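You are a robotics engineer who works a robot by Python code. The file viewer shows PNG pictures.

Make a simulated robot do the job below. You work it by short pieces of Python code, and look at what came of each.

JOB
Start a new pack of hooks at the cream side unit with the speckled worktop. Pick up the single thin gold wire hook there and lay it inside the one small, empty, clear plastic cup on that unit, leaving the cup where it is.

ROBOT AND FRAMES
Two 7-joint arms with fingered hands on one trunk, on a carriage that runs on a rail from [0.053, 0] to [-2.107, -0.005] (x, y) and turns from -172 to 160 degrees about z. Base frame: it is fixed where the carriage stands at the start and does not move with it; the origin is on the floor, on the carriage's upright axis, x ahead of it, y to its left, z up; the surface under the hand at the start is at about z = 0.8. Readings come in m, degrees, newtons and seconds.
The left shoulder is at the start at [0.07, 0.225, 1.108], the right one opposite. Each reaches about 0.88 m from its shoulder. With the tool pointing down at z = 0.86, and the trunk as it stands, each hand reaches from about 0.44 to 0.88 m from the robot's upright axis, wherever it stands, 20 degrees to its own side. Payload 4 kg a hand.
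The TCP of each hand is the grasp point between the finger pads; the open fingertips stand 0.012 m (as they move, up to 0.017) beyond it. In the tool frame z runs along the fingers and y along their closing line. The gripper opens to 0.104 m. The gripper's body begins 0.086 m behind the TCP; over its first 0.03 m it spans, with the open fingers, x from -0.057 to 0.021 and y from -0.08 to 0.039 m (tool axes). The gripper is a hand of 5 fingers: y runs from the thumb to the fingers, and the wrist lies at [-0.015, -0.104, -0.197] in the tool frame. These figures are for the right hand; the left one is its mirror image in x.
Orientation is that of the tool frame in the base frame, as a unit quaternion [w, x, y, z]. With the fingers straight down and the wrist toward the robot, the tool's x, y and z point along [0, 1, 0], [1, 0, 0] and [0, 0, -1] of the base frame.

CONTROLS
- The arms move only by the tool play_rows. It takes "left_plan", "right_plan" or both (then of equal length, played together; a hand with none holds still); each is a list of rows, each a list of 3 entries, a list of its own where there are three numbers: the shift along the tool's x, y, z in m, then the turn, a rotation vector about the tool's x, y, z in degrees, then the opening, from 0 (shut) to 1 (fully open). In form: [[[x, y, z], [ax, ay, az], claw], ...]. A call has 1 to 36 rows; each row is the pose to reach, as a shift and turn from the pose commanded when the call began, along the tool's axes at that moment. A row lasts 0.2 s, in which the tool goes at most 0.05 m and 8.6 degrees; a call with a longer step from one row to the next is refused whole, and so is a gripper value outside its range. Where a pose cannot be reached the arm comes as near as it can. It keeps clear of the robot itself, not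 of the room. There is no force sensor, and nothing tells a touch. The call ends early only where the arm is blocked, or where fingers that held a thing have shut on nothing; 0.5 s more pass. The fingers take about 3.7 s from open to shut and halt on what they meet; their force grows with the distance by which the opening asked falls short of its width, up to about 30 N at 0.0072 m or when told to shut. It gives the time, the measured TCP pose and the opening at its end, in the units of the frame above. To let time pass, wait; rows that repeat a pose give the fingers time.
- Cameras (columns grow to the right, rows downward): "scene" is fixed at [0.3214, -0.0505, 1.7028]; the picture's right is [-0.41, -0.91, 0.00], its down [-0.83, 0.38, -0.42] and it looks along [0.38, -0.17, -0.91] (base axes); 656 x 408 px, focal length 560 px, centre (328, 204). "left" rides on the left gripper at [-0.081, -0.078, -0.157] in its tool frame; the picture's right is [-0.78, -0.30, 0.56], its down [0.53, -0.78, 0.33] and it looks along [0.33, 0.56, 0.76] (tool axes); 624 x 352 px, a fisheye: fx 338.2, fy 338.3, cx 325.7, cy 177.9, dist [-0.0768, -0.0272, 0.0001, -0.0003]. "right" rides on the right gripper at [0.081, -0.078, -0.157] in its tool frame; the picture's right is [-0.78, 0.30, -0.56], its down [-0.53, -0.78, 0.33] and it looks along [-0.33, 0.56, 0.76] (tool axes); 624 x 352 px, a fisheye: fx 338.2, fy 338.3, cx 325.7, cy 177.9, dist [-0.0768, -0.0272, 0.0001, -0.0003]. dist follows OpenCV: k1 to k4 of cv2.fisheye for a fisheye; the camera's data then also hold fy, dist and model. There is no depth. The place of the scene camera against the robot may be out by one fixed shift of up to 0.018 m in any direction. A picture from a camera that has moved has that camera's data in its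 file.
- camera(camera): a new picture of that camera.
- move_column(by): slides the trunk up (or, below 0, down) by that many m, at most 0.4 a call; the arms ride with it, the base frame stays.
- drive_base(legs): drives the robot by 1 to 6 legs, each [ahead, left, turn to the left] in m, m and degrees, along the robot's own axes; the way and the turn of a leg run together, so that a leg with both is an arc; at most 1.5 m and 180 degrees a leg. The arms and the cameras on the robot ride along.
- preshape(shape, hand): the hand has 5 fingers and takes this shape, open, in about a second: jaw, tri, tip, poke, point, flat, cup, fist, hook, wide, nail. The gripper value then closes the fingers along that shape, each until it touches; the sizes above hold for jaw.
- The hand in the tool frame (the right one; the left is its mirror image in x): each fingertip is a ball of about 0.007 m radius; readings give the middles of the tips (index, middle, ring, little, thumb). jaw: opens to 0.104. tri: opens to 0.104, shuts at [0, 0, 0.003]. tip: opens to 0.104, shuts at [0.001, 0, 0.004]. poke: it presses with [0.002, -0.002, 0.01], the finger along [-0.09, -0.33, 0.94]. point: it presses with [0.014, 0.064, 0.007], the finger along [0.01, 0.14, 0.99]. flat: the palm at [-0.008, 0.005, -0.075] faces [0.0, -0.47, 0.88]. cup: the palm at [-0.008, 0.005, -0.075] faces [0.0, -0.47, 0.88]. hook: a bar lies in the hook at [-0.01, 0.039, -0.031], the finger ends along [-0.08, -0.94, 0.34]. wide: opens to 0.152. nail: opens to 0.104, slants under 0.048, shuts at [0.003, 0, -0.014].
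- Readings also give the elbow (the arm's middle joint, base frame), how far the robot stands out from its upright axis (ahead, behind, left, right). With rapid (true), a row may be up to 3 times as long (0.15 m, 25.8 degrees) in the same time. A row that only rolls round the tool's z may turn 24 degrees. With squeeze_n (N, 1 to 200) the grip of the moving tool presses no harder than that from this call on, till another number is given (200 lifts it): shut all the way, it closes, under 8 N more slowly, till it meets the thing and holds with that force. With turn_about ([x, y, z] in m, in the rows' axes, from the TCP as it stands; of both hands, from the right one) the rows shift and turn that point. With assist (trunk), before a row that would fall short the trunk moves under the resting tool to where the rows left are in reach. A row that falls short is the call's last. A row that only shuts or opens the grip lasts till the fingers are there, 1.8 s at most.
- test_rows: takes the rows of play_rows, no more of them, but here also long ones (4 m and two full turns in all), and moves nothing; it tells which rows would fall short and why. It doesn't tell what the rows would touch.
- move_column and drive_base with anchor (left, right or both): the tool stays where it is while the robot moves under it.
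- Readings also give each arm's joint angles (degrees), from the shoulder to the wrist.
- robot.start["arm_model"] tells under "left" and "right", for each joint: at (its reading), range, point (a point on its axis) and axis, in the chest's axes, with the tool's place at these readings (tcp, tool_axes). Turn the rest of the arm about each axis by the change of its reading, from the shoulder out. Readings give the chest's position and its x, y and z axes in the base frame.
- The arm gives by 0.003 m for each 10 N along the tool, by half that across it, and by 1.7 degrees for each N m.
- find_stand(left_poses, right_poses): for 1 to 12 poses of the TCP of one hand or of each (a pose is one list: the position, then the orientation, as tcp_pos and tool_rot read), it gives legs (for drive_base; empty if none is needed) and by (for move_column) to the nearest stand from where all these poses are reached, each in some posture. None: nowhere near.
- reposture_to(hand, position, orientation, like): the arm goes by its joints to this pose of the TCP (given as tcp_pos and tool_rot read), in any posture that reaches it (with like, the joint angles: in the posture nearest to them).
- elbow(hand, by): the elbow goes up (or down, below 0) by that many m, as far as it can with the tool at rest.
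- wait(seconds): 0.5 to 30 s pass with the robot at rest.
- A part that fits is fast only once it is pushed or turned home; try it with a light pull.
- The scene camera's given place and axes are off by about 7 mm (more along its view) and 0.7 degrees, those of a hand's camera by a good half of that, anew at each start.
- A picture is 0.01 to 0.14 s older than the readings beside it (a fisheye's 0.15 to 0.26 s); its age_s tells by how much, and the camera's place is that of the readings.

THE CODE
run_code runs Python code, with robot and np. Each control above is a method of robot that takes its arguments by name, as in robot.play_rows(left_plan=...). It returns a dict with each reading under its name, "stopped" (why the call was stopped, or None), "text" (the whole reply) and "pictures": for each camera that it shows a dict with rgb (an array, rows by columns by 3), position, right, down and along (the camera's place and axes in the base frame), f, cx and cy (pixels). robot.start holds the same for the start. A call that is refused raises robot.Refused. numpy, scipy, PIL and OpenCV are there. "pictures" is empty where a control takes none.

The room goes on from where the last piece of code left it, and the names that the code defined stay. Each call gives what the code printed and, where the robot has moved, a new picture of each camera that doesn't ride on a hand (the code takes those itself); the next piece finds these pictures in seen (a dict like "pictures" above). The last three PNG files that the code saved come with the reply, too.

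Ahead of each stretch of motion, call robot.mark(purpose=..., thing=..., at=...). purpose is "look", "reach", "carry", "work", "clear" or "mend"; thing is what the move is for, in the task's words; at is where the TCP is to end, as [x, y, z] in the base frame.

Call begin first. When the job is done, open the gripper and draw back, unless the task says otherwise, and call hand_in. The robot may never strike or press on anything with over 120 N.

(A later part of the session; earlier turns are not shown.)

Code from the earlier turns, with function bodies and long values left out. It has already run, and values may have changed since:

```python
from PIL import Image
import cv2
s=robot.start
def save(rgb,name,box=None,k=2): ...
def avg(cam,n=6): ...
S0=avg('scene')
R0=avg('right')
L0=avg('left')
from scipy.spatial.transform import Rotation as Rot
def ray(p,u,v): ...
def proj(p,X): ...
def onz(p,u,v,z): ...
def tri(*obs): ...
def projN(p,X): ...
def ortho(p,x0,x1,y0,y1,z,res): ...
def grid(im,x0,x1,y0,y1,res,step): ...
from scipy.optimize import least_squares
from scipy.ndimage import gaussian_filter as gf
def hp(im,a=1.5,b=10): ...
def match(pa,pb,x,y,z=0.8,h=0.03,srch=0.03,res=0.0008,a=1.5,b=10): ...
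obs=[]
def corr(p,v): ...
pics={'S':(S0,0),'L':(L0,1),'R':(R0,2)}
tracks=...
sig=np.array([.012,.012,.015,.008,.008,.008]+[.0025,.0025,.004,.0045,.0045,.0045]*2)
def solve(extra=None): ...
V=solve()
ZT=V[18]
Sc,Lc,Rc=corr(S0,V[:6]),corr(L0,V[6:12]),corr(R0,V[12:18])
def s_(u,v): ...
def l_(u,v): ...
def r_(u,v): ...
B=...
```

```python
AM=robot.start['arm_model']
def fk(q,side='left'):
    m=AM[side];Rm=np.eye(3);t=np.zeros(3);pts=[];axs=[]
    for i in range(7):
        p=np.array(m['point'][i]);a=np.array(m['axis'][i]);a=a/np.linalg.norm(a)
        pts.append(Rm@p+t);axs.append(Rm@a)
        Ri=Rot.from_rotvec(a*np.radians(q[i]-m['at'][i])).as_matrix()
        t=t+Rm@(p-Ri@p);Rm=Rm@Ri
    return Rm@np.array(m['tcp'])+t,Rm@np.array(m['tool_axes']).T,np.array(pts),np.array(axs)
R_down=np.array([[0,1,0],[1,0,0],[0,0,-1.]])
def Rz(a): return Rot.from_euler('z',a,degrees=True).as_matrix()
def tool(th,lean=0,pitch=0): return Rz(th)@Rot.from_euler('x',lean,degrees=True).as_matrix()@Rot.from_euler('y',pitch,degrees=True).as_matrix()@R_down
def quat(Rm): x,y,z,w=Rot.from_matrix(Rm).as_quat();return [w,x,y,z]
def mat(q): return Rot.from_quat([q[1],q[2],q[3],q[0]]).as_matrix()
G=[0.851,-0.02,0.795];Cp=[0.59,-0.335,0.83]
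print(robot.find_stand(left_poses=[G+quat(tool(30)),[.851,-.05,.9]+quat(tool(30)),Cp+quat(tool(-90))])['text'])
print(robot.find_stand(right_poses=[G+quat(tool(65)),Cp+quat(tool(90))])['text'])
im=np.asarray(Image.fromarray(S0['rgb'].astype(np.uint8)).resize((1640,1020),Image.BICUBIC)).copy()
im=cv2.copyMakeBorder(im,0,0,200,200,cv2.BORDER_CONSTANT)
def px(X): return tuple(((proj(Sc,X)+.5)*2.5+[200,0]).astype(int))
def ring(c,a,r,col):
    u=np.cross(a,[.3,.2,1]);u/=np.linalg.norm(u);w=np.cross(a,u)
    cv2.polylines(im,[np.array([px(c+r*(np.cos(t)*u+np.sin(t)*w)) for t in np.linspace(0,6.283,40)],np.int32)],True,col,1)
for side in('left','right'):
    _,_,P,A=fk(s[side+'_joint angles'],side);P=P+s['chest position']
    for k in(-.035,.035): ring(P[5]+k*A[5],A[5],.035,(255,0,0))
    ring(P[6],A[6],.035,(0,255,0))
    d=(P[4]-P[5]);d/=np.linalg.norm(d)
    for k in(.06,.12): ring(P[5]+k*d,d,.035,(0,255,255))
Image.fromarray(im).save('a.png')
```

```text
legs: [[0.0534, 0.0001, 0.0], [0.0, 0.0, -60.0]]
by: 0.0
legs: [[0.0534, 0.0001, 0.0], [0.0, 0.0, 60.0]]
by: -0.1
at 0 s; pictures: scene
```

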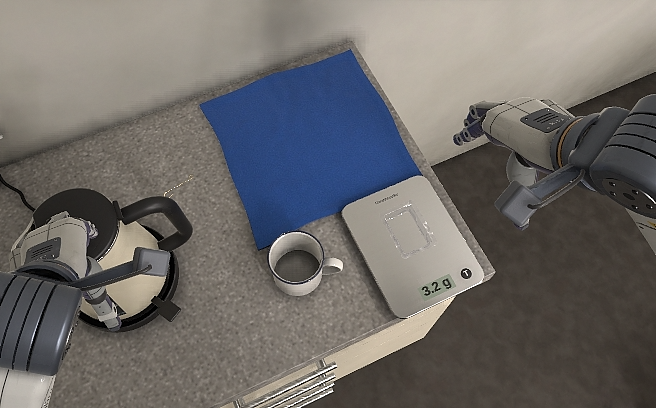

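View /workdir/runs/start0/a.png

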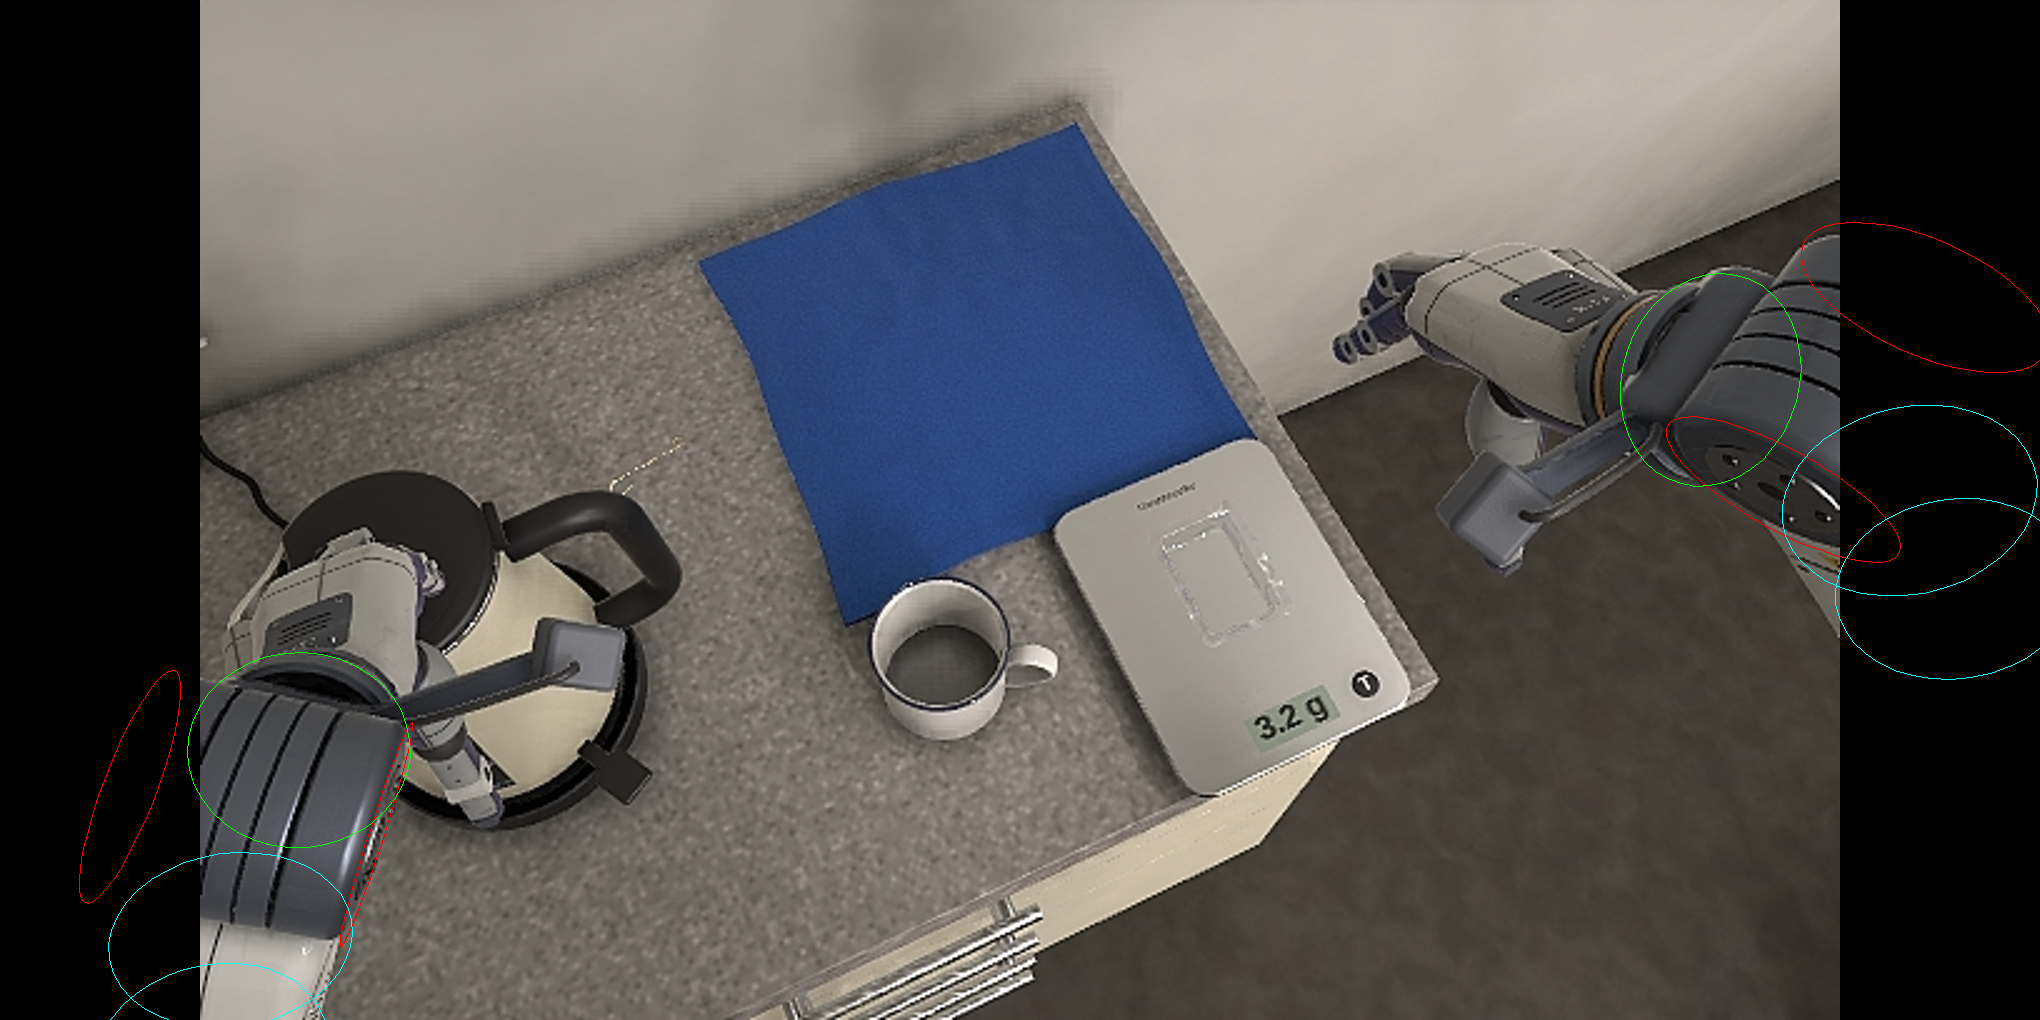

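```python
def seg(P,a,b):
    a=np.array(a);b=np.array(b);t=np.clip(((P-a)@(b-a))/((b-a)@(b-a)),0,1);return np.linalg.norm(P-(a+t[:,None]*(b-a)),axis=1)
def kdist(P):
    d1=np.minimum.reduce([seg(P,[.727,.06,.988],[.725,.012,.988]),seg(P,[.725,.012,.988],[.725,-.001,.972]),seg(P,[.725,-.001,.972],[.724,0.0,.865]),seg(P,[.724,0,.86],[.726,.06,.85])])-.012
    r=np.hypot(P[:,0]-.727,P[:,1]-.122)-np.interp(P[:,2],[.8,1.0],[.085,.065]);dz=P[:,2]-1.018
    d2=np.hypot(np.maximum(r,0),np.maximum(dz,0))+np.minimum(np.maximum(r,dz),0)
    return np.minimum(d1,d2)
def cyl(c,a,r,l0,l1,n=8):
    a=a/np.linalg.norm(a);u=np.cross(a,[.3,.2,1]);u/=np.linalg.norm(u);w=np.cross(a,u);t=np.linspace(0,6.283,36)
    return np.concatenate([c+k*a+r*(np.outer(np.cos(t),u)+np.outer(np.sin(t),w)) for k in np.linspace(l0,l1,n)])
def clear(q,cp,cR,side='left'):
    T,Rm,P,A=fk(q,side);T=cp+cR@T;Rm=cR@Rm;P=P@cR.T+cp;A=A@cR.T;sx=1 if side=='right' else -1
    box=np.array([[sx*x,y,z] for x in np.linspace(-.057,.021,5) for y in np.linspace(-.08,.039,5) for z in(-.086,-.116)])@Rm.T+T
    return dict(wrist=kdist(cyl(P[5],A[5],.035,-.035,.035)).min().round(3),fore=kdist(cyl(P[5],P[4]-P[5],.038,0,.3,40)).min().round(3),flange=kdist(cyl(P[5],P[6]-P[5],.038,0,.09)).min().round(3),palm=kdist(box).min().round(3),cam=(kdist((T+Rm@[sx*.085,-.085,-.165])[None])[0]-.025).round(3),elbow=P[3].round(3))
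def ik(T,Rm,cp,cR,q0,side='left',ez=None):
    rg=np.array(AM[side]['range']);Tl=cR.T@(np.array(T)-cp);Rl=cR.T@Rm
    def f(q):
        t,r,P,_=fk(q,side);e=[(t-Tl)*1000,Rot.from_matrix(r@Rl.T).as_rotvec()*300,(q-q0)*.003]
        if ez is not None: e.append([(P[3,2]-ez)*10])
        return np.concatenate(e)
    r=least_squares(f,np.clip(q0,rg[:,0]+.1,rg[:,1]-.1),bounds=(rg[:,0],rg[:,1]));return r.x,np.abs(r.fun[:6]).max()
q0=np.array(s['left_joint angles'])
for beta,h in((-35,0),(-45,0),(-45,.15),(-45,.2),(-55,.1),(-55,.2),(-60,0),(-60,.2)):
  cp=np.array([.053,0,1.108+h]);cR=Rz(beta)
  for th,ln in((30,0),(38,0),(28,6),(22,10)):
    q,e=ik(G,tool(th,ln),cp,cR,q0);print(beta,h,th,ln,q.round(0),round(e,1),{k:(float(v) if k!='elbow' else v) for k,v in clear(q,cp,cR).items()})
```

```text
-35 0 30 0 [ 48.  33. -30.  70.  10. -94.  71.] 0.0 {'wrist': 0.02, 'fore': -0.011, 'flange': 0.016, 'palm': 0.019, 'cam': 0.128, 'elbow': array([0.528, 0.161, 0.929])}
-35 0 38 0 [ 51.  32. -31.  66.   8. -97.  78.] 0.0 {'wrist': 0.033, 'fore': -0.011, 'flange': 0.028, 'palm': 0.025, 'cam': 0.141, 'elbow': array([0.532, 0.146, 0.934])}
-35 0 28 6 [ 52.  33. -34.  65.  10. -95.  68.] 0.0 {'wrist': 0.036, 'fore': -0.011, 'flange': 0.031, 'palm': 0.025, 'cam': 0.142, 'elbow': array([0.536, 0.148, 0.941])}
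-35 0 22 10 [ 53.  33. -37.  65.  11. -94.  62.] 0.0 {'wrist': 0.038, 'fore': -0.012, 'flange': 0.033, 'palm': 0.027, 'cam': 0.142, 'elbow': array([0.538, 0.148, 0.945])}
-45 0 30 0 [ 35.  45. -16.  80.  11. -96.  72.] 0.0 {'wrist': 0.02, 'fore': -0.01, 'flange': 0.016, 'palm': 0.019, 'cam': 0.128, 'elbow': array([0.538, 0.166, 0.917])}
-45 0 38 0 [  38.   43.  -18.   77.    9. -100.   78.] 0.0 {'wrist': 0.033, 'fore': -0.01, 'flange': 0.028, 'palm': 0.025, 'cam': 0.141, 'elbow': array([0.542, 0.152, 0.92 ])}
-45 0 28 6 [ 39.  45. -22.  76.  13. -98.  69.] 0.0 {'wrist': 0.036, 'fore': -0.01, 'flange': 0.031, 'palm': 0.025, 'cam': 0.142, 'elbow': array([0.548, 0.157, 0.931])}
-45 0 22 10 [ 41.  46. -26.  76.  14. -97.  63.] 0.0 {'wrist': 0.039, 'fore': -0.011, 'flange': 0.033, 'palm': 0.027, 'cam': 0.142, 'elbow': array([0.552, 0.159, 0.937])}
-45 0.15 30 0 [ 30.  40. -24.  63.   9. -76.  81.] 0.0 {'wrist': 0.021, 'fore': -0.009, 'flange': 0.016, 'palm': 0.019, 'cam': 0.128, 'elbow': array([0.516, 0.152, 1.036])}
-45 0.15 38 0 [ 33.  38. -25.  59.   8. -80.  87.] 0.0 {'wrist': 0.035, 'fore': -0.011, 'flange': 0.028, 'palm': 0.025, 'cam': 0.141, 'elbow': array([0.521, 0.137, 1.039])}
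-45 0.15 28 6 [ 35.  39. -29.  59.  10. -79.  77.] 0.0 {'wrist': 0.037, 'fore': -0.011, 'flange': 0.031, 'palm': 0.025, 'cam': 0.142, 'elbow': array([0.527, 0.138, 1.046])}
-45 0.15 22 10 [ 36.  40. -32.  58.  11. -78.  71.] 0.0 {'wrist': 0.04, 'fore': -0.01, 'flange': 0.033, 'palm': 0.027, 'cam': 0.142, 'elbow': array([0.53 , 0.137, 1.05 ])}
-45 0.2 30 0 [ 31.  37. -28.  53.   8. -68.  83.] 0.0 {'wrist': 0.021, 'fore': -0.01, 'flange': 0.016, 'palm': 0.019, 'cam': 0.128, 'elbow': array([0.513, 0.135, 1.08 ])}
-45 0.2 38 0 [ 35.  35. -30.  49.   7. -72.  90.] 0.0 {'wrist': 0.035, 'fore': -0.002, 'flange': 0.028, 'palm': 0.025, 'cam': 0.141, 'elbow': array([0.518, 0.118, 1.084])}
-45 0.2 28 6 [ 36.  36. -33.  48.   9. -70.  80.] 0.0 {'wrist': 0.037, 'fore': -0.002, 'flange': 0.031, 'palm': 0.025, 'cam': 0.142, 'elbow': array([0.523, 0.117, 1.089])}
-45 0.2 22 10 [ 37.  36. -35.  47.   9. -69.  74.] 0.0 {'wrist': 0.04, 'fore': 0.0, 'flange': 0.033, 'palm': 0.027, 'cam': 0.142, 'elbow': array([0.525, 0.115, 1.092])}
-55 0.1 30 0 [ 12.  43.   5.  78.   6. -85.  72.] 0.0 {'wrist': 0.02, 'fore': -0.009, 'flange': 0.016, 'palm': 0.019, 'cam': 0.128, 'elbow': array([0.51 , 0.149, 0.972])}
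-55 0.1 38 0 [ 15.  44.   1.  75.   6. -89.  81.] 0.0 {'wrist': 0.034, 'fore': -0.01, 'flange': 0.028, 'palm': 0.025, 'cam': 0.141, 'elbow': array([0.52 , 0.141, 0.979])}
-55 0.1 28 6 [ 16.  48.  -5.  75.  11. -87.  73.] 0.0 {'wrist': 0.037, 'fore': -0.01, 'flange': 0.031, 'palm': 0.025, 'cam': 0.142, 'elbow': array([0.532, 0.15 , 0.995])}
-55 0.1 22 10 [ 17.  51. -10.  74.  14. -86.  69.] 0.0 {'wrist': 0.04, 'fore': -0.01, 'flange': 0.033, 'palm': 0.027, 'cam': 0.142, 'elbow': array([0.54 , 0.154, 1.007])}
-55 0.2 30 0 [ 15.  44. -11.  62.   9. -70.  84.] 0.0 {'wrist': 0.021, 'fore': -0.012, 'flange': 0.016, 'palm': 0.019, 'cam': 0.128, 'elbow': array([0.516, 0.14 , 1.075])}
-55 0.2 38 0 [ 18.  44. -14.  59.   9. -74.  91.] 0.0 {'wrist': 0.035, 'fore': -0.005, 'flange': 0.028, 'palm': 0.025, 'cam': 0.141, 'elbow': array([0.523, 0.126, 1.078])}
-55 0.2 28 6 [ 20.  46. -19.  58.  12. -72.  82.] 0.0 {'wrist': 0.037, 'fore': -0.004, 'flange': 0.031, 'palm': 0.025, 'cam': 0.142, 'elbow': array([0.531, 0.128, 1.088])}
-55 0.2 22 10 [ 21.  47. -23.  58.  13. -71.  76.] 0.0 {'wrist': 0.04, 'fore': -0.003, 'flange': 0.033, 'palm': 0.027, 'cam': 0.142, 'elbow': array([0.536, 0.127, 1.093])}
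-60 0 30 0 [ 11.  40.  27.  90.  -2. -99.  56.] 0.0 {'wrist': 0.014, 'fore': -0.01, 'flange': 0.016, 'palm': 0.019, 'cam': 0.128, 'elbow': array([0.512, 0.108, 0.863])}
-60 0 38 0 [  13.   42.   23.   87.   -2. -103.   65.] 0.0 {'wrist': 0.027, 'fore': -0.01, 'flange': 0.028, 'palm': 0.025, 'cam': 0.141, 'elbow': array([0.522, 0.105, 0.871])}
-60 0 28 6 [  12.   45.   20.   87.    1. -101.   56.] 0.0 {'wrist': 0.032, 'fore': -0.01, 'flange': 0.031, 'palm': 0.025, 'cam': 0.142, 'elbow': array([0.529, 0.116, 0.881])}
-60 0 22 10 [  11.   47.   18.   86.    4. -100.   52.] 0.0 {'wrist': 0.035, 'fore': -0.009, 'flange': 0.033, 'palm': 0.027, 'cam': 0.142, 'elbow': array([0.533, 0.123, 0.889])}
-60 0.2 30 0 [  5.  43.   4.  65.   6. -70.  81.] 0.0 {'wrist': 0.021, 'fore': -0.01, 'flange': 0.016, 'palm': 0.019, 'cam': 0.128, 'elbow': array([0.507, 0.133, 1.065])}
-60 0.2 38 0 [  9.  45.  -1.  62.   7. -74.  89.] 0.0 {'wrist': 0.035, 'fore': -0.005, 'flange': 0.028, 'palm': 0.025, 'cam': 0.141, 'elbow': array([0.517, 0.122, 1.071])}
-60 0.2 28 6 [ 10.  48.  -7.  62.  12. -72.  81.] 0.0 {'wrist': 0.037, 'fore': -0.004, 'flange': 0.031, 'palm': 0.025, 'cam': 0.142, 'elbow': array([0.529, 0.126, 1.084])}
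-60 0.2 22 10 [ 11.  50. -13.  61.  14. -71.  77.] 0.0 {'wrist': 0.04, 'fore': -0.003, 'flange': 0.033, 'palm': 0.027, 'cam': 0.142, 'elbow': array([0.536, 0.127, 1.094])}
at 0 s; pictures: none, as the robot has not moved
```

```python
def fmt(c): return {k:(float(v) if k!='elbow' else v) for k,v in c.items()}
for beta,h in((-45,.15),(-45,.25),(-60,.15),(-60,.25),(-60,.3)):
  cp=np.array([.053,0,1.108+h]);cR=Rz(beta)
  for th,ln in((35,0),(28,6)):
    for seed in ([60,50,-60,60,10,-60,90],[100,60,-110,60,10,-40,90]):
      q,e=ik(G,tool(th,ln),cp,cR,np.array(seed,float));print('L',beta,h,th,ln,q.round(0),round(e,1),fmt(clear(q,cp,cR)))
qr=np.array(s['right_joint angles'])
for beta in(20,30,40):
  cp=np.array([.053,0,1.108]);cR=Rz(beta)
  for th,ln,pt in((65,0,0),(55,0,0),(50,8,0),(45,12,0),(35,15,0),(40,8,8),(25,20,0),(9,30,0)):
    q,e=ik(G,tool(th,ln,pt),cp,cR,qr,'right');print('R',beta,th,ln,pt,q.round(0),round(e,1),fmt(clear(q,cp,cR,'right')))
```

```text
L -45 0.15 35 0 [ 44.  49. -57.  61.  28. -74.  99.] 0.0 {'wrist': 0.029, 'fore': -0.011, 'flange': 0.023, 'palm': 0.022, 'cam': 0.136, 'elbow': array([0.557, 0.16 , 1.096])}
L -45 0.15 35 0 [  69.   51. -106.   61.   52.  -63.  113.] 0.0 {'wrist': 0.024, 'fore': 0.005, 'flange': 0.023, 'palm': 0.022, 'cam': 0.136, 'elbow': array([0.59 , 0.139, 1.172])}
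L -45 0.15 28 6 [ 46.  48. -59.  59.  29. -74.  89.] 0.0 {'wrist': 0.036, 'fore': -0.009, 'flange': 0.031, 'palm': 0.025, 'cam': 0.142, 'elbow': array([0.559, 0.151, 1.098])}
L -45 0.15 28 6 [  70.   50. -106.   59.   53.  -64.  103.] 0.0 {'wrist': 0.031, 'fore': 0.009, 'flange': 0.031, 'palm': 0.025, 'cam': 0.142, 'elbow': array([0.59 , 0.13 , 1.171])}
L -45 0.25 35 0 [ 42.  35. -56.  36.  22. -59.  97.] 0.0 {'wrist': 0.029, 'fore': 0.007, 'flange': 0.023, 'palm': 0.022, 'cam': 0.136, 'elbow': array([0.533, 0.096, 1.153])}
L -45 0.25 35 0 [ 54.  38. -96.  36.  49. -52. 108.] 0.0 {'wrist': 0.026, 'fore': 0.014, 'flange': 0.023, 'palm': 0.022, 'cam': 0.136, 'elbow': array([0.558, 0.085, 1.193])}
L -45 0.25 28 6 [ 44.  34. -57.  32.  23. -58.  87.] 0.0 {'wrist': 0.036, 'fore': 0.013, 'flange': 0.031, 'palm': 0.025, 'cam': 0.142, 'elbow': array([0.534, 0.083, 1.155])}
L -45 0.25 28 6 [ 54.  36. -95.  32.  50. -53.  96.] 0.0 {'wrist': 0.034, 'fore': 0.02, 'flange': 0.031, 'palm': 0.025, 'cam': 0.142, 'elbow': array([0.555, 0.073, 1.189])}
L -60 0.15 35 0 [ 34.  73. -65.  72.  43. -66. 113.] 0.0 {'wrist': 0.024, 'fore': 0.001, 'flange': 0.023, 'palm': 0.022, 'cam': 0.136, 'elbow': array([0.596, 0.149, 1.165])}
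L -60 0.15 35 0 [  72.   73. -118.   72.   55.  -57.  122.] 0.0 {'wrist': 0.019, 'fore': 0.014, 'flange': 0.023, 'palm': 0.022, 'cam': 0.136, 'elbow': array([0.614, 0.116, 1.213])}
L -60 0.15 28 6 [ 35.  72. -65.  71.  43. -67. 102.] 0.0 {'wrist': 0.031, 'fore': 0.005, 'flange': 0.031, 'palm': 0.025, 'cam': 0.142, 'elbow': array([0.597, 0.143, 1.162])}
L -60 0.15 28 6 [  73.   71. -118.   71.   55.  -58.  112.] 0.0 {'wrist': 0.026, 'fore': 0.019, 'flange': 0.031, 'palm': 0.025, 'cam': 0.142, 'elbow': array([0.615, 0.109, 1.212])}
L -60 0.25 35 0 [ 26.  58. -57.  52.  35. -57. 110.] 0.0 {'wrist': 0.025, 'fore': 0.01, 'flange': 0.023, 'palm': 0.022, 'cam': 0.136, 'elbow': array([0.572, 0.107, 1.187])}
L -60 0.25 35 0 [  53.   59. -109.   52.   56.  -47.  123.] 0.0 {'wrist': 0.018, 'fore': 0.021, 'flange': 0.023, 'palm': 0.022, 'cam': 0.136, 'elbow': array([0.601, 0.067, 1.238])}
L -60 0.25 28 6 [ 28.  57. -58.  50.  35. -58. 100.] 0.0 {'wrist': 0.032, 'fore': 0.015, 'flange': 0.031, 'palm': 0.025, 'cam': 0.142, 'elbow': array([0.573, 0.099, 1.186])}
L -60 0.25 28 6 [  53.   58. -109.   50.   57.  -48.  112.] 0.0 {'wrist': 0.026, 'fore': 0.027, 'flange': 0.031, 'palm': 0.025, 'cam': 0.142, 'elbow': array([0.6  , 0.06 , 1.235])}
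L -60 0.3 35 0 [ 27.  47. -52.  35.  30. -50. 105.] 0.0 {'wrist': 0.027, 'fore': 0.016, 'flange': 0.023, 'palm': 0.022, 'cam': 0.136, 'elbow': array([0.55 , 0.066, 1.197])}
L -60 0.3 35 0 [ 42.  50. -98.  35.  57. -42. 116.] 0.0 {'wrist': 0.022, 'fore': 0.022, 'flange': 0.023, 'palm': 0.022, 'cam': 0.136, 'elbow': array([0.574, 0.042, 1.232])}
L -60 0.3 28 6 [ 29.  46. -53.  31.  30. -50.  94.] 0.0 {'wrist': 0.034, 'fore': 0.022, 'flange': 0.031, 'palm': 0.025, 'cam': 0.142, 'elbow': array([0.55 , 0.054, 1.197])}
L -60 0.3 28 6 [ 42.  48. -96.  31.  57. -43. 104.] 0.0 {'wrist': 0.03, 'fore': 0.028, 'flange': 0.031, 'palm': 0.025, 'cam': 0.142, 'elbow': array([0.571, 0.033, 1.227])}
R 20 65 0 0 [ 101.   38. -134.   76.  -90.   16. -172.] 57.0 {'wrist': 0.034, 'fore': 0.056, 'flange': 0.01, 'palm': 0.015, 'cam': 0.036, 'elbow': array([ 0.521, -0.281,  1.146])}
R 20 55 0 0 [  94.   40. -121.   71.  -90.   25. -172.] 42.0 {'wrist': 0.027, 'fore': 0.053, 'flange': 0.023, 'palm': 0.027, 'cam': 0.011, 'elbow': array([ 0.521, -0.288,  1.119])}
R 20 50 8 0 [  86.   43. -105.   69.  -90.   33. -172.] 48.9 {'wrist': 0.038, 'fore': 0.059, 'flange': 0.032, 'palm': 0.035, 'cam': -0.004, 'elbow': array([ 0.516, -0.302,  1.085])}
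R 20 45 12 0 [  81.   43.  -95.   66.  -90.   38. -172.] 44.5 {'wrist': 0.05, 'fore': 0.066, 'flange': 0.043, 'palm': 0.041, 'cam': -0.018, 'elbow': array([ 0.513, -0.304,  1.063])}
R 20 35 15 0 [  75.   42.  -84.   60.  -90.   42. -172.] 23.4 {'wrist': 0.071, 'fore': 0.079, 'flange': 0.064, 'palm': 0.054, 'cam': -0.017, 'elbow': array([ 0.511, -0.298,  1.04 ])}
R 20 40 8 8 [  82.   38.  -95.   59.  -90.   47. -172.] 31.1 {'wrist': 0.047, 'fore': 0.053, 'flange': 0.044, 'palm': 0.04, 'cam': -0.032, 'elbow': array([ 0.522, -0.276,  1.069])}
R 20 25 20 0 [  69.   40.  -73.   54.  -90.   44. -172.] 3.9 {'wrist': 0.092, 'fore': 0.098, 'flange': 0.085, 'palm': 0.069, 'cam': 0.01, 'elbow': array([ 0.508, -0.29 ,  1.017])}
R 20 9 30 0 [  51.   35.  -37.   61. -117.   51. -155.] 0.0 {'wrist': 0.096, 'fore': 0.102, 'flange': 0.086, 'palm': 0.065, 'cam': 0.023, 'elbow': array([ 0.476, -0.284,  0.941])}
R 30 65 0 0 [ 108.   51. -144.   83.  -90.   13. -172.] 50.3 {'wrist': 0.03, 'fore': 0.051, 'flange': 0.016, 'palm': 0.022, 'cam': 0.027, 'elbow': array([ 0.542, -0.275,  1.162])}
R 30 55 0 0 [ 100.   55. -127.   78.  -90.   24. -172.] 36.0 {'wrist': 0.029, 'fore': 0.052, 'flange': 0.03, 'palm': 0.035, 'cam': 0.001, 'elbow': array([ 0.54 , -0.289,  1.131])}
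R 30 50 8 0 [  87.   58. -106.   76.  -90.   33. -172.] 43.0 {'wrist': 0.042, 'fore': 0.06, 'flange': 0.039, 'palm': 0.041, 'cam': -0.013, 'elbow': array([ 0.534, -0.305,  1.091])}
R 30 45 12 0 [  78.   59.  -92.   73.  -90.   38. -172.] 38.6 {'wrist': 0.056, 'fore': 0.068, 'flange': 0.05, 'palm': 0.046, 'cam': -0.024, 'elbow': array([ 0.529, -0.309,  1.067])}
R 30 35 15 0 [  69.   58.  -77.   68.  -90.   42. -172.] 16.9 {'wrist': 0.079, 'fore': 0.085, 'flange': 0.072, 'palm': 0.061, 'cam': -0.009, 'elbow': array([ 0.526, -0.307,  1.04 ])}
R 30 40 8 8 [  80.   54.  -93.   67.  -90.   47. -172.] 24.3 {'wrist': 0.056, 'fore': 0.06, 'flange': 0.053, 'palm': 0.049, 'cam': -0.023, 'elbow': array([ 0.542, -0.283,  1.071])}
R 30 25 20 0 [  47.   49.  -34.   64. -108.   56. -172.] 0.0 {'wrist': 0.097, 'fore': 0.102, 'flange': 0.09, 'palm': 0.073, 'cam': 0.015, 'elbow': array([ 0.506, -0.285,  0.961])}
R 30 9 30 0 [  39.   51.  -30.   71. -114.   49. -149.] 0.0 {'wrist': 0.096, 'fore': 0.104, 'flange': 0.086, 'palm': 0.065, 'cam': 0.023, 'elbow': array([ 0.487, -0.306,  0.946])}
R 40 65 0 0 [ 115.   68. -147.   88.  -96.   17. -172.] 50.6 {'wrist': 0.022, 'fore': 0.046, 'flange': 0.017, 'palm': 0.023, 'cam': 0.017, 'elbow': array([ 0.552, -0.282,  1.149])}
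R 40 55 0 0 [ 113.   69. -143.   85.  -90.   21. -172.] 32.6 {'wrist': 0.031, 'fore': 0.051, 'flange': 0.033, 'palm': 0.039, 'cam': -0.003, 'elbow': array([ 0.552, -0.283,  1.145])}
R 40 50 8 0 [  90.   74. -111.   82.  -90.   31. -172.] 40.5 {'wrist': 0.043, 'fore': 0.058, 'flange': 0.041, 'palm': 0.042, 'cam': -0.018, 'elbow': array([ 0.543, -0.303,  1.101])}
R 40 45 12 0 [  70.   75.  -85.   80.  -90.   37. -172.] 36.4 {'wrist': 0.057, 'fore': 0.068, 'flange': 0.053, 'palm': 0.047, 'cam': -0.028, 'elbow': array([ 0.538, -0.308,  1.073])}
R 40 35 15 0 [  51.   73.  -60.   75.  -90.   42. -172.] 14.8 {'wrist': 0.081, 'fore': 0.087, 'flange': 0.075, 'palm': 0.063, 'cam': -0.007, 'elbow': array([ 0.532, -0.309,  1.042])}
R 40 40 8 8 [  76.   70.  -89.   74.  -90.   47. -172.] 21.2 {'wrist': 0.06, 'fore': 0.063, 'flange': 0.058, 'palm': 0.053, 'cam': -0.018, 'elbow': array([ 0.551, -0.285,  1.075])}
R 40 25 20 0 [  30.   66.  -27.   73.  -98.   49. -169.] 0.0 {'wrist': 0.098, 'fore': 0.103, 'flange': 0.09, 'palm': 0.073, 'cam': 0.015, 'elbow': array([ 0.517, -0.304,  0.99 ])}
R 40 9 30 0 [  30.   73.  -39.   79.  -99.   33. -142.] 0.0 {'wrist': 0.095, 'fore': 0.105, 'flange': 0.086, 'palm': 0.065, 'cam': 0.023, 'elbow': array([ 0.51 , -0.331,  1.021])}
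at 0 s; pictures: none, as the robot has not moved
```

```python
def swivel(G,Rm,beta,h):
    W=np.array(G)+Rm@[.015,-.104,-.197];Sh=np.array([.053,0,1.108+h])+Rz(beta)@[.07,.225,0]
    l1,l2=.3406,.3205;d=np.linalg.norm(W-Sh);u=(W-Sh)/d;a=(l1*l1-l2*l2+d*d)/(2*d)
    if d>l1+l2: return round(d,3),None
    r=np.sqrt(l1*l1-a*a);dn=np.array([0,0,-1.]);dn-=u*(dn@u);dn/=np.linalg.norm(dn);lf=np.cross(u,dn);lf*=np.sign(lf[1])
    return round(float(d),3),np.array([kdist(cyl(W,Sh+a*u+r*(np.cos(t)*dn+np.sin(t)*lf)-W,.036,0,.3,40)).min() for t in np.radians([0,30,60,90,120])]).round(3)
G=[0.851,-0.02,0.794]
for beta,h in((-40,.22),(-45,.25),(-50,.25),(-50,.27),(-55,.28),(-60,.3)):
  for th,ln in((28,6),(34,6),(30,9),(40,3),(25,12)):
    print(beta,h,th,ln,*swivel(G,tool(th,ln),beta,h))
```

```text
-40 0.22 28 6 0.644 [0.018 0.014 0.013 0.016 0.022]
-40 0.22 34 6 0.651 [0.026 0.023 0.022 0.025 0.029]
-40 0.22 30 9 0.654 [0.028 0.025 0.025 0.027 0.032]
-40 0.22 40 3 0.652 [0.026 0.023 0.023 0.025 0.03 ]
-40 0.22 25 12 0.654 [0.03  0.027 0.026 0.028 0.032]
-45 0.25 28 6 0.647 [0.021 0.018 0.017 0.02  0.025]
-45 0.25 34 6 0.654 [0.029 0.027 0.027 0.029 0.032]
-45 0.25 30 9 0.656 [0.032 0.03  0.03  0.032 0.035]
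-45 0.25 40 3 0.654 [0.03  0.028 0.027 0.029 0.033]
-45 0.25 25 12 0.656 [0.033 0.031 0.031 0.032 0.035]
-50 0.25 28 6 0.635 [0.02  0.015 0.014 0.017 0.025]
-50 0.25 34 6 0.642 [0.028 0.023 0.022 0.026 0.032]
-50 0.25 30 9 0.644 [0.03  0.026 0.025 0.028 0.034]
-50 0.25 40 3 0.642 [0.028 0.023 0.023 0.026 0.033]
-50 0.25 25 12 0.644 [0.032 0.027 0.026 0.029 0.035]
-50 0.27 28 6 0.647 [0.023 0.02  0.019 0.022 0.026]
-50 0.27 34 6 0.654 [0.032 0.029 0.029 0.031 0.034]
-50 0.27 30 9 0.656 [0.034 0.032 0.032 0.033 0.037]
-50 0.27 40 3 0.654 [0.032 0.03  0.029 0.031 0.035]
-50 0.27 25 12 0.656 [0.035 0.033 0.033 0.034 0.037]
-55 0.28 28 6 0.643 [0.024 0.02  0.02  0.022 0.027]
-55 0.28 34 6 0.649 [0.032 0.029 0.028 0.031 0.035]
-55 0.28 30 9 0.651 [0.035 0.032 0.031 0.033 0.037]
-55 0.28 40 3 0.65 [0.033 0.03  0.029 0.031 0.036]
-55 0.28 25 12 0.652 [0.036 0.033 0.032 0.034 0.038]
-60 0.3 28 6 0.647 [0.026 0.024 0.023 0.025 0.029]
-60 0.3 34 6 0.653 [0.035 0.033 0.033 0.034 0.037]
-60 0.3 30 9 0.655 [0.038 0.036 0.036 0.037 0.04 ]
-60 0.3 40 3 0.654 [0.036 0.034 0.033 0.035 0.038]
-60 0.3 25 12 0.655 [0.039 0.037 0.037 0.038 0.041]
at 0 s; pictures: none, as the robot has not moved
```

```python
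def row(T0,R0_,T,Rm,g): return [(R0_.T@(np.array(T)-T0)).tolist(),np.degrees(Rot.from_matrix(R0_.T@Rm).as_rotvec()).tolist(),float(g)]
T0=np.array(s['left_tcp_pos']);Rm0=mat(s['left_tool_rot'])
for beta,h in((-50,.2),(-50,.25),(-50,.27),(-60,.28)):
    Gl=Rz(beta).T@(np.array(G)-[.053,0,h]);Rl=Rz(beta).T@tool(33,6)
    print(beta,h,Gl,robot.test_rows(left_plan=[row(T0,Rm0,Gl,Rl,1)])['text'])
```

```text
-50 0.2 [0.5283 0.5984 0.594 ] every row is in reach
left fingertips at the last pose, as now bent (base frame): [[0.54, 0.655, 0.59], [0.523, 0.658, 0.59], [0.507, 0.661, 0.596], [0.494, 0.659, 0.617], [0.52, 0.539, 0.592]]
-50 0.25 [0.5283 0.5984 0.544 ] every row is in reach
left fingertips at the last pose, as now bent (base frame): [[0.54, 0.655, 0.54], [0.523, 0.658, 0.54], [0.507, 0.661, 0.546], [0.494, 0.659, 0.567], [0.52, 0.539, 0.542]]
-50 0.27 [0.5283 0.5984 0.524 ] every row is in reach
left fingertips at the last pose, as now bent (base frame): [[0.54, 0.655, 0.52], [0.523, 0.658, 0.52], [0.507, 0.661, 0.526], [0.494, 0.659, 0.547], [0.52, 0.539, 0.522]]
-60 0.28 [0.4163 0.6811 0.514 ] every row is in reach
left fingertips at the last pose, as now bent (base frame): [[0.418, 0.738, 0.51], [0.401, 0.739, 0.511], [0.384, 0.739, 0.516], [0.371, 0.735, 0.537], [0.418, 0.621, 0.512]]
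at 0 s; pictures: scene
```

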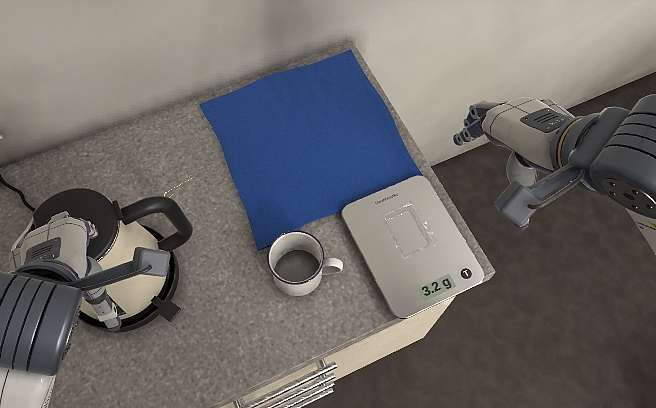

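```python
def show(r,keys=('stopped','clock','left_tcp_pos','left_tool_rot','left_width','left_fingertips','left_joint angles','left_elbow','robot x, y, heading','chest position')):
    for k in keys: print(k,r.get(k))
robot.mark(purpose='reach',thing='thin gold wire hook',at=[0.851,-0.02,0.795])
r=robot.move_column(by=0.25,anchor='left');print(r['text'])
```

```text
clock: 4.2
left_tcp_pos: [0.6182, 0.0914, 1.0694]
left_tool_rot: [0.0, 0.707, 0.707, 0.001]
left_width: 0.1037
left_shape: jaw
left_fingertips: [[-0.0058, 0.0575, 0.0024], [0.0111, 0.0585, 0.0044], [0.0272, 0.0596, -0.0004], [0.0422, 0.0573, -0.0193], [-0.0003, -0.059, 0.002]]
left_joint angles: [45.6, 18.7, -43.5, 96.9, 19.5, -90.2, 43.3]
left_elbow: [0.309, 0.3217, 1.1412]
right_tcp_pos: [0.5146, -0.3549, 1.3927]
right_tool_rot: [0.0, 0.707, 0.707, 0.0]
right_width: 0.1037
right_shape: jaw
right_fingertips: [[0.0066, 0.0576, 0.0024], [-0.0109, 0.0587, 0.004], [-0.0278, 0.0591, -0.0002], [-0.0429, 0.0576, -0.0187], [0.0001, -0.0591, 0.0011]]
right_joint angles: [82.5, 59.7, -34.7, 104.3, -107.4, 108.8, -148.8]
right_elbow: [0.2516, -0.5124, 1.3483]
trunk travel left (down, up): [-0.853, 0.087]
robot x, y, heading: [-0.0041, 0.0011, 0.2]
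stands out: [0.694, 2.327, 0.397, 0.592]
chest position: [-0.0006, 0.0007, 1.3561]
chest axes: [[1.0, 0.0, 0.0001], [0.0, 1.0, 0.0], [-0.0001, 0.0, 1.0]]
at 4 s; pictures: scene
```

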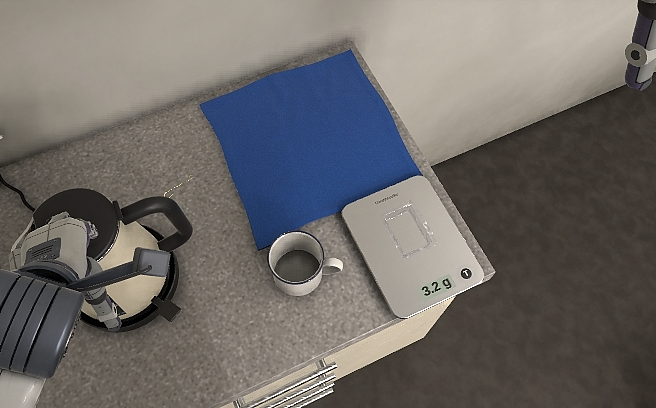

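```python
R1=avg('right')
r=robot.drive_base(legs=[[0.052,0,-14]]);print(r['text'])
L1=avg('left');R2=avg('right');save(L1['rgb'],'l.png');save(R2['rgb'],'r.png');save(R1['rgb'],'r1.png')
```

```text
clock: 5.9
left_tcp_pos: [0.6744, -0.0623, 1.071]
left_tool_rot: [0.001, 0.788, 0.616, 0.0]
left_width: 0.1037
left_shape: jaw
left_fingertips: [[-0.0058, 0.0575, 0.0024], [0.0111, 0.0585, 0.0044], [0.0272, 0.0596, -0.0004], [0.0422, 0.0573, -0.0193], [-0.0003, -0.059, 0.002]]
left_joint angles: [45.6, 18.7, -43.5, 96.9, 19.5, -90.2, 43.3]
left_elbow: [0.4326, 0.2346, 1.1387]
right_tcp_pos: [0.4639, -0.4709, 1.3924]
right_tool_rot: [-0.001, 0.789, 0.615, -0.001]
right_width: 0.1037
right_shape: jaw
right_fingertips: [[0.0066, 0.0576, 0.0024], [-0.0109, 0.0587, 0.004], [-0.0278, 0.0591, -0.0002], [-0.0429, 0.0576, -0.0187], [0.0001, -0.0591, 0.0011]]
right_joint angles: [82.6, 59.5, -34.7, 104.2, -107.5, 108.9, -148.7]
right_elbow: [0.1693, -0.5609, 1.3465]
trunk travel left (down, up): [-0.851, 0.089]
robot x, y, heading: [0.0491, 0.0033, -14.2]
stands out: [0.695, 2.336, 0.396, 0.705]
chest position: [0.0513, -0.0014, 1.3562]
chest axes: [[0.9701, -0.2429, -0.0007], [0.2429, 0.9701, 0.0005], [0.0005, -0.0007, 1.0]]
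at 6 s; pictures: scene, l.png, r.png, r1.png
```

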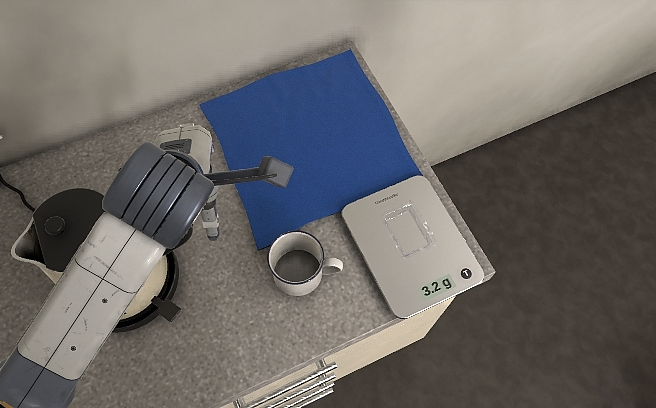

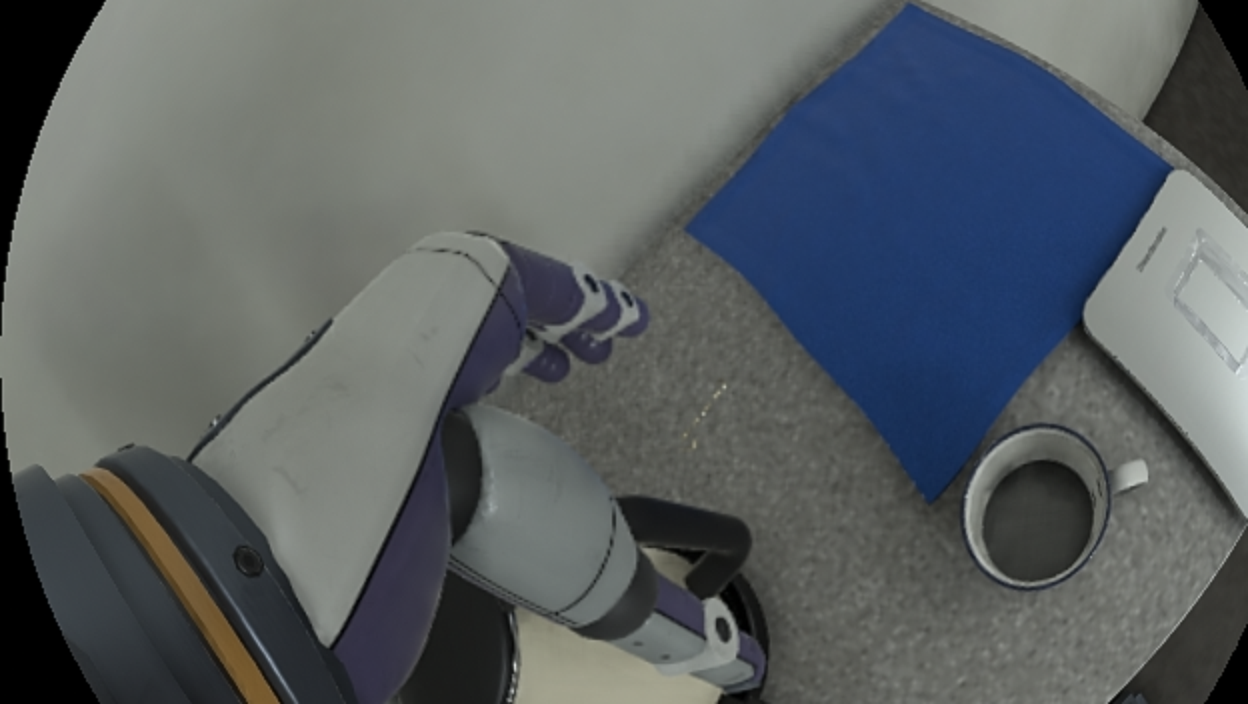

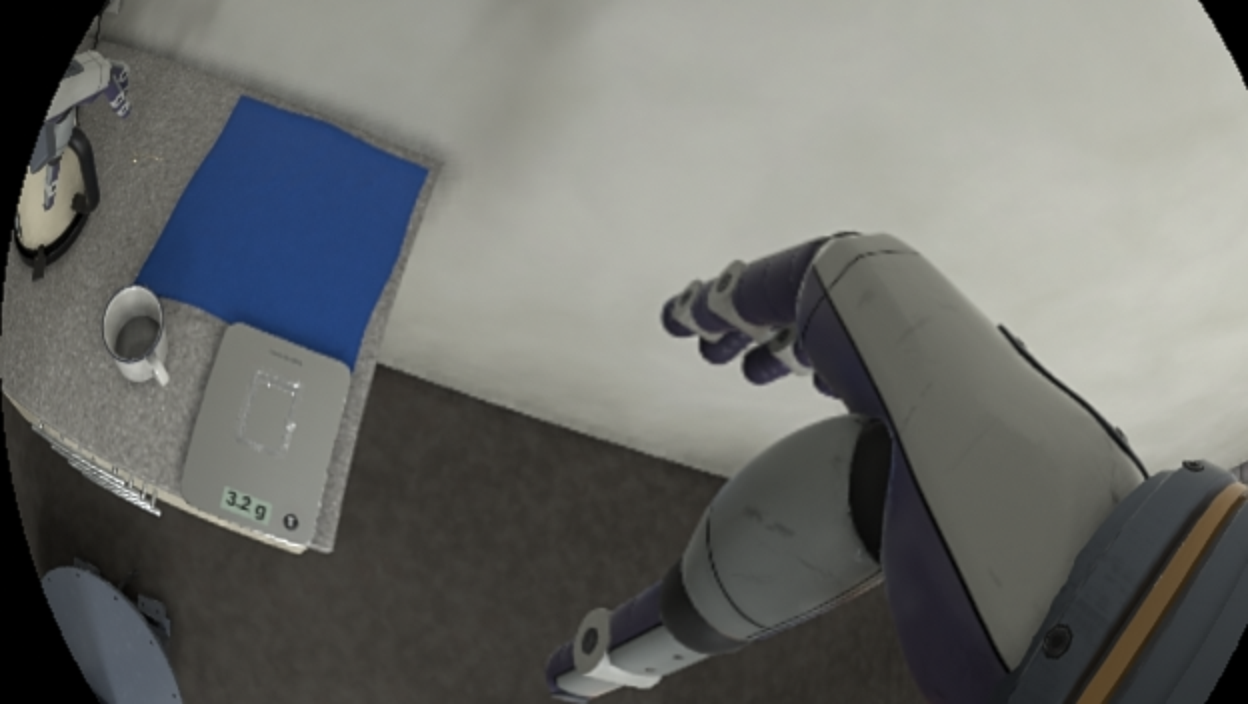

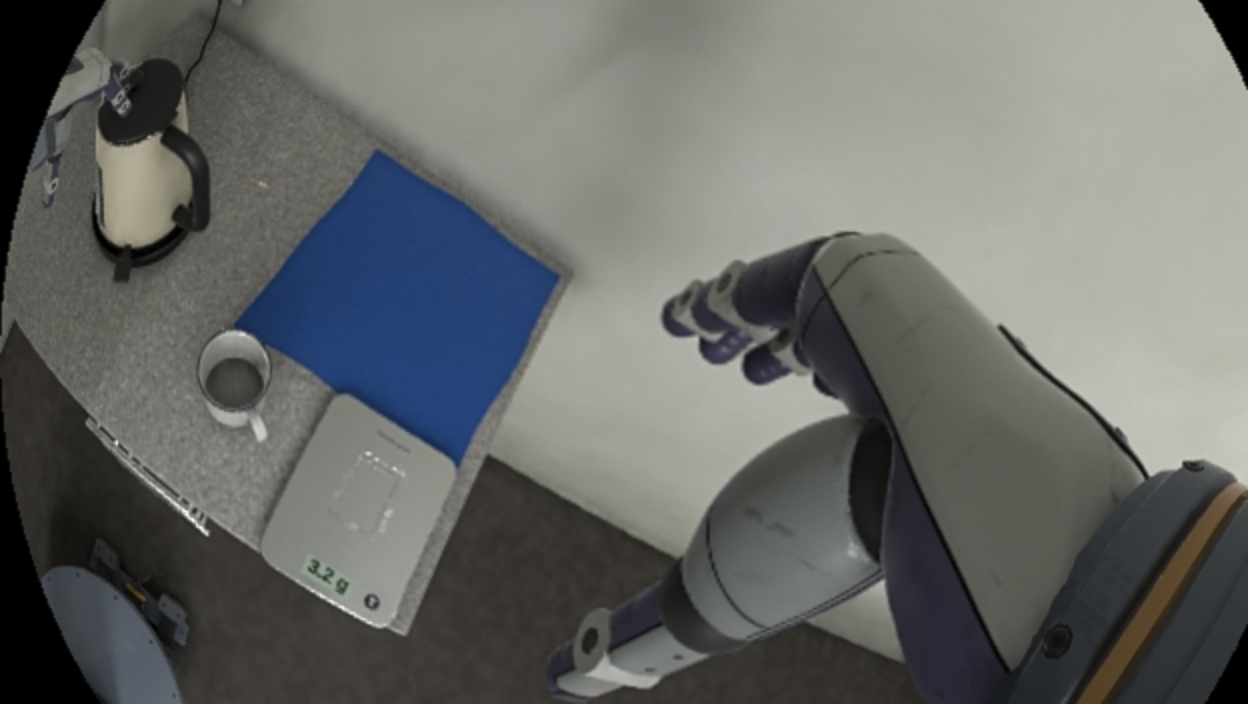

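```python
r=robot.drive_base(legs=[[0,0,-36]],anchor='left');show(r)
if not r['stopped']:
    r=robot.preshape(shape='nail',hand='left');print(r['text'])
L2=avg('left');R3=avg('right');save(L2['rgb'],'l.png');save(R3['rgb'],'r.png')
```

```text
stopped None
clock 11.4
left_tcp_pos [0.6714, -0.0617, 1.0705]
left_tool_rot [0.0, 0.789, 0.614, -0.001]
left_width 0.1037
left_fingertips [[-0.0058, 0.0575, 0.0024], [0.0111, 0.0585, 0.0044], [0.0272, 0.0596, -0.0004], [0.0422, 0.0573, -0.0193], [-0.0003, -0.059, 0.002]]
left_joint angles [-6.9, 63.6, 4.7, 125.5, 33.2, -86.2, 63.4]
left_elbow [0.5046, 0.2845, 1.2064]
robot x, y, heading [0.0503, 0.0029, -50.2]
chest position [0.0504, -0.0002, 1.3565]
clock: 12.3
left_tcp_pos: [0.6715, -0.0616, 1.0705]
left_tool_rot: [0.0, 0.789, 0.614, -0.001]
left_width: 0.0977
left_shape: nail
left_fingertips: [[0.0002, 0.0577, 0.0027], [0.0082, -0.0024, -0.0462], [0.0251, -0.0069, -0.0532], [0.035, -0.0087, -0.0555], [-0.0003, -0.059, 0.002]]
left_joint angles: [-6.9, 63.6, 4.6, 125.5, 33.2, -86.3, 63.4]
left_elbow: [0.5046, 0.2845, 1.2064]
right_tcp_pos: [0.1065, -0.6219, 1.3915]
right_tool_rot: [0.0, 0.94, 0.341, -0.001]
right_width: 0.1037
right_shape: jaw
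right_fingertips: [[0.0066, 0.0576, 0.0024], [-0.0109, 0.0587, 0.004], [-0.0278, 0.0591, -0.0002], [-0.0429, 0.0576, -0.0187], [0.0001, -0.0591, 0.0011]]
right_joint angles: [82.6, 59.6, -34.7, 104.2, -107.4, 108.9, -148.7]
right_elbow: [-0.1799, -0.5209, 1.349]
trunk travel left (down, up): [-0.851, 0.089]
robot x, y, heading: [0.0503, 0.0029, -50.2]
stands out: [0.59, 1.618, 0.61, 1.908]
chest position: [0.0504, -0.0002, 1.3565]
chest axes: [[0.6412, -0.7674, 0.0], [0.7674, 0.6412, 0.0], [0.0, 0.0, 1.0]]
at 15 s; pictures: scene, l.png, r.png
```

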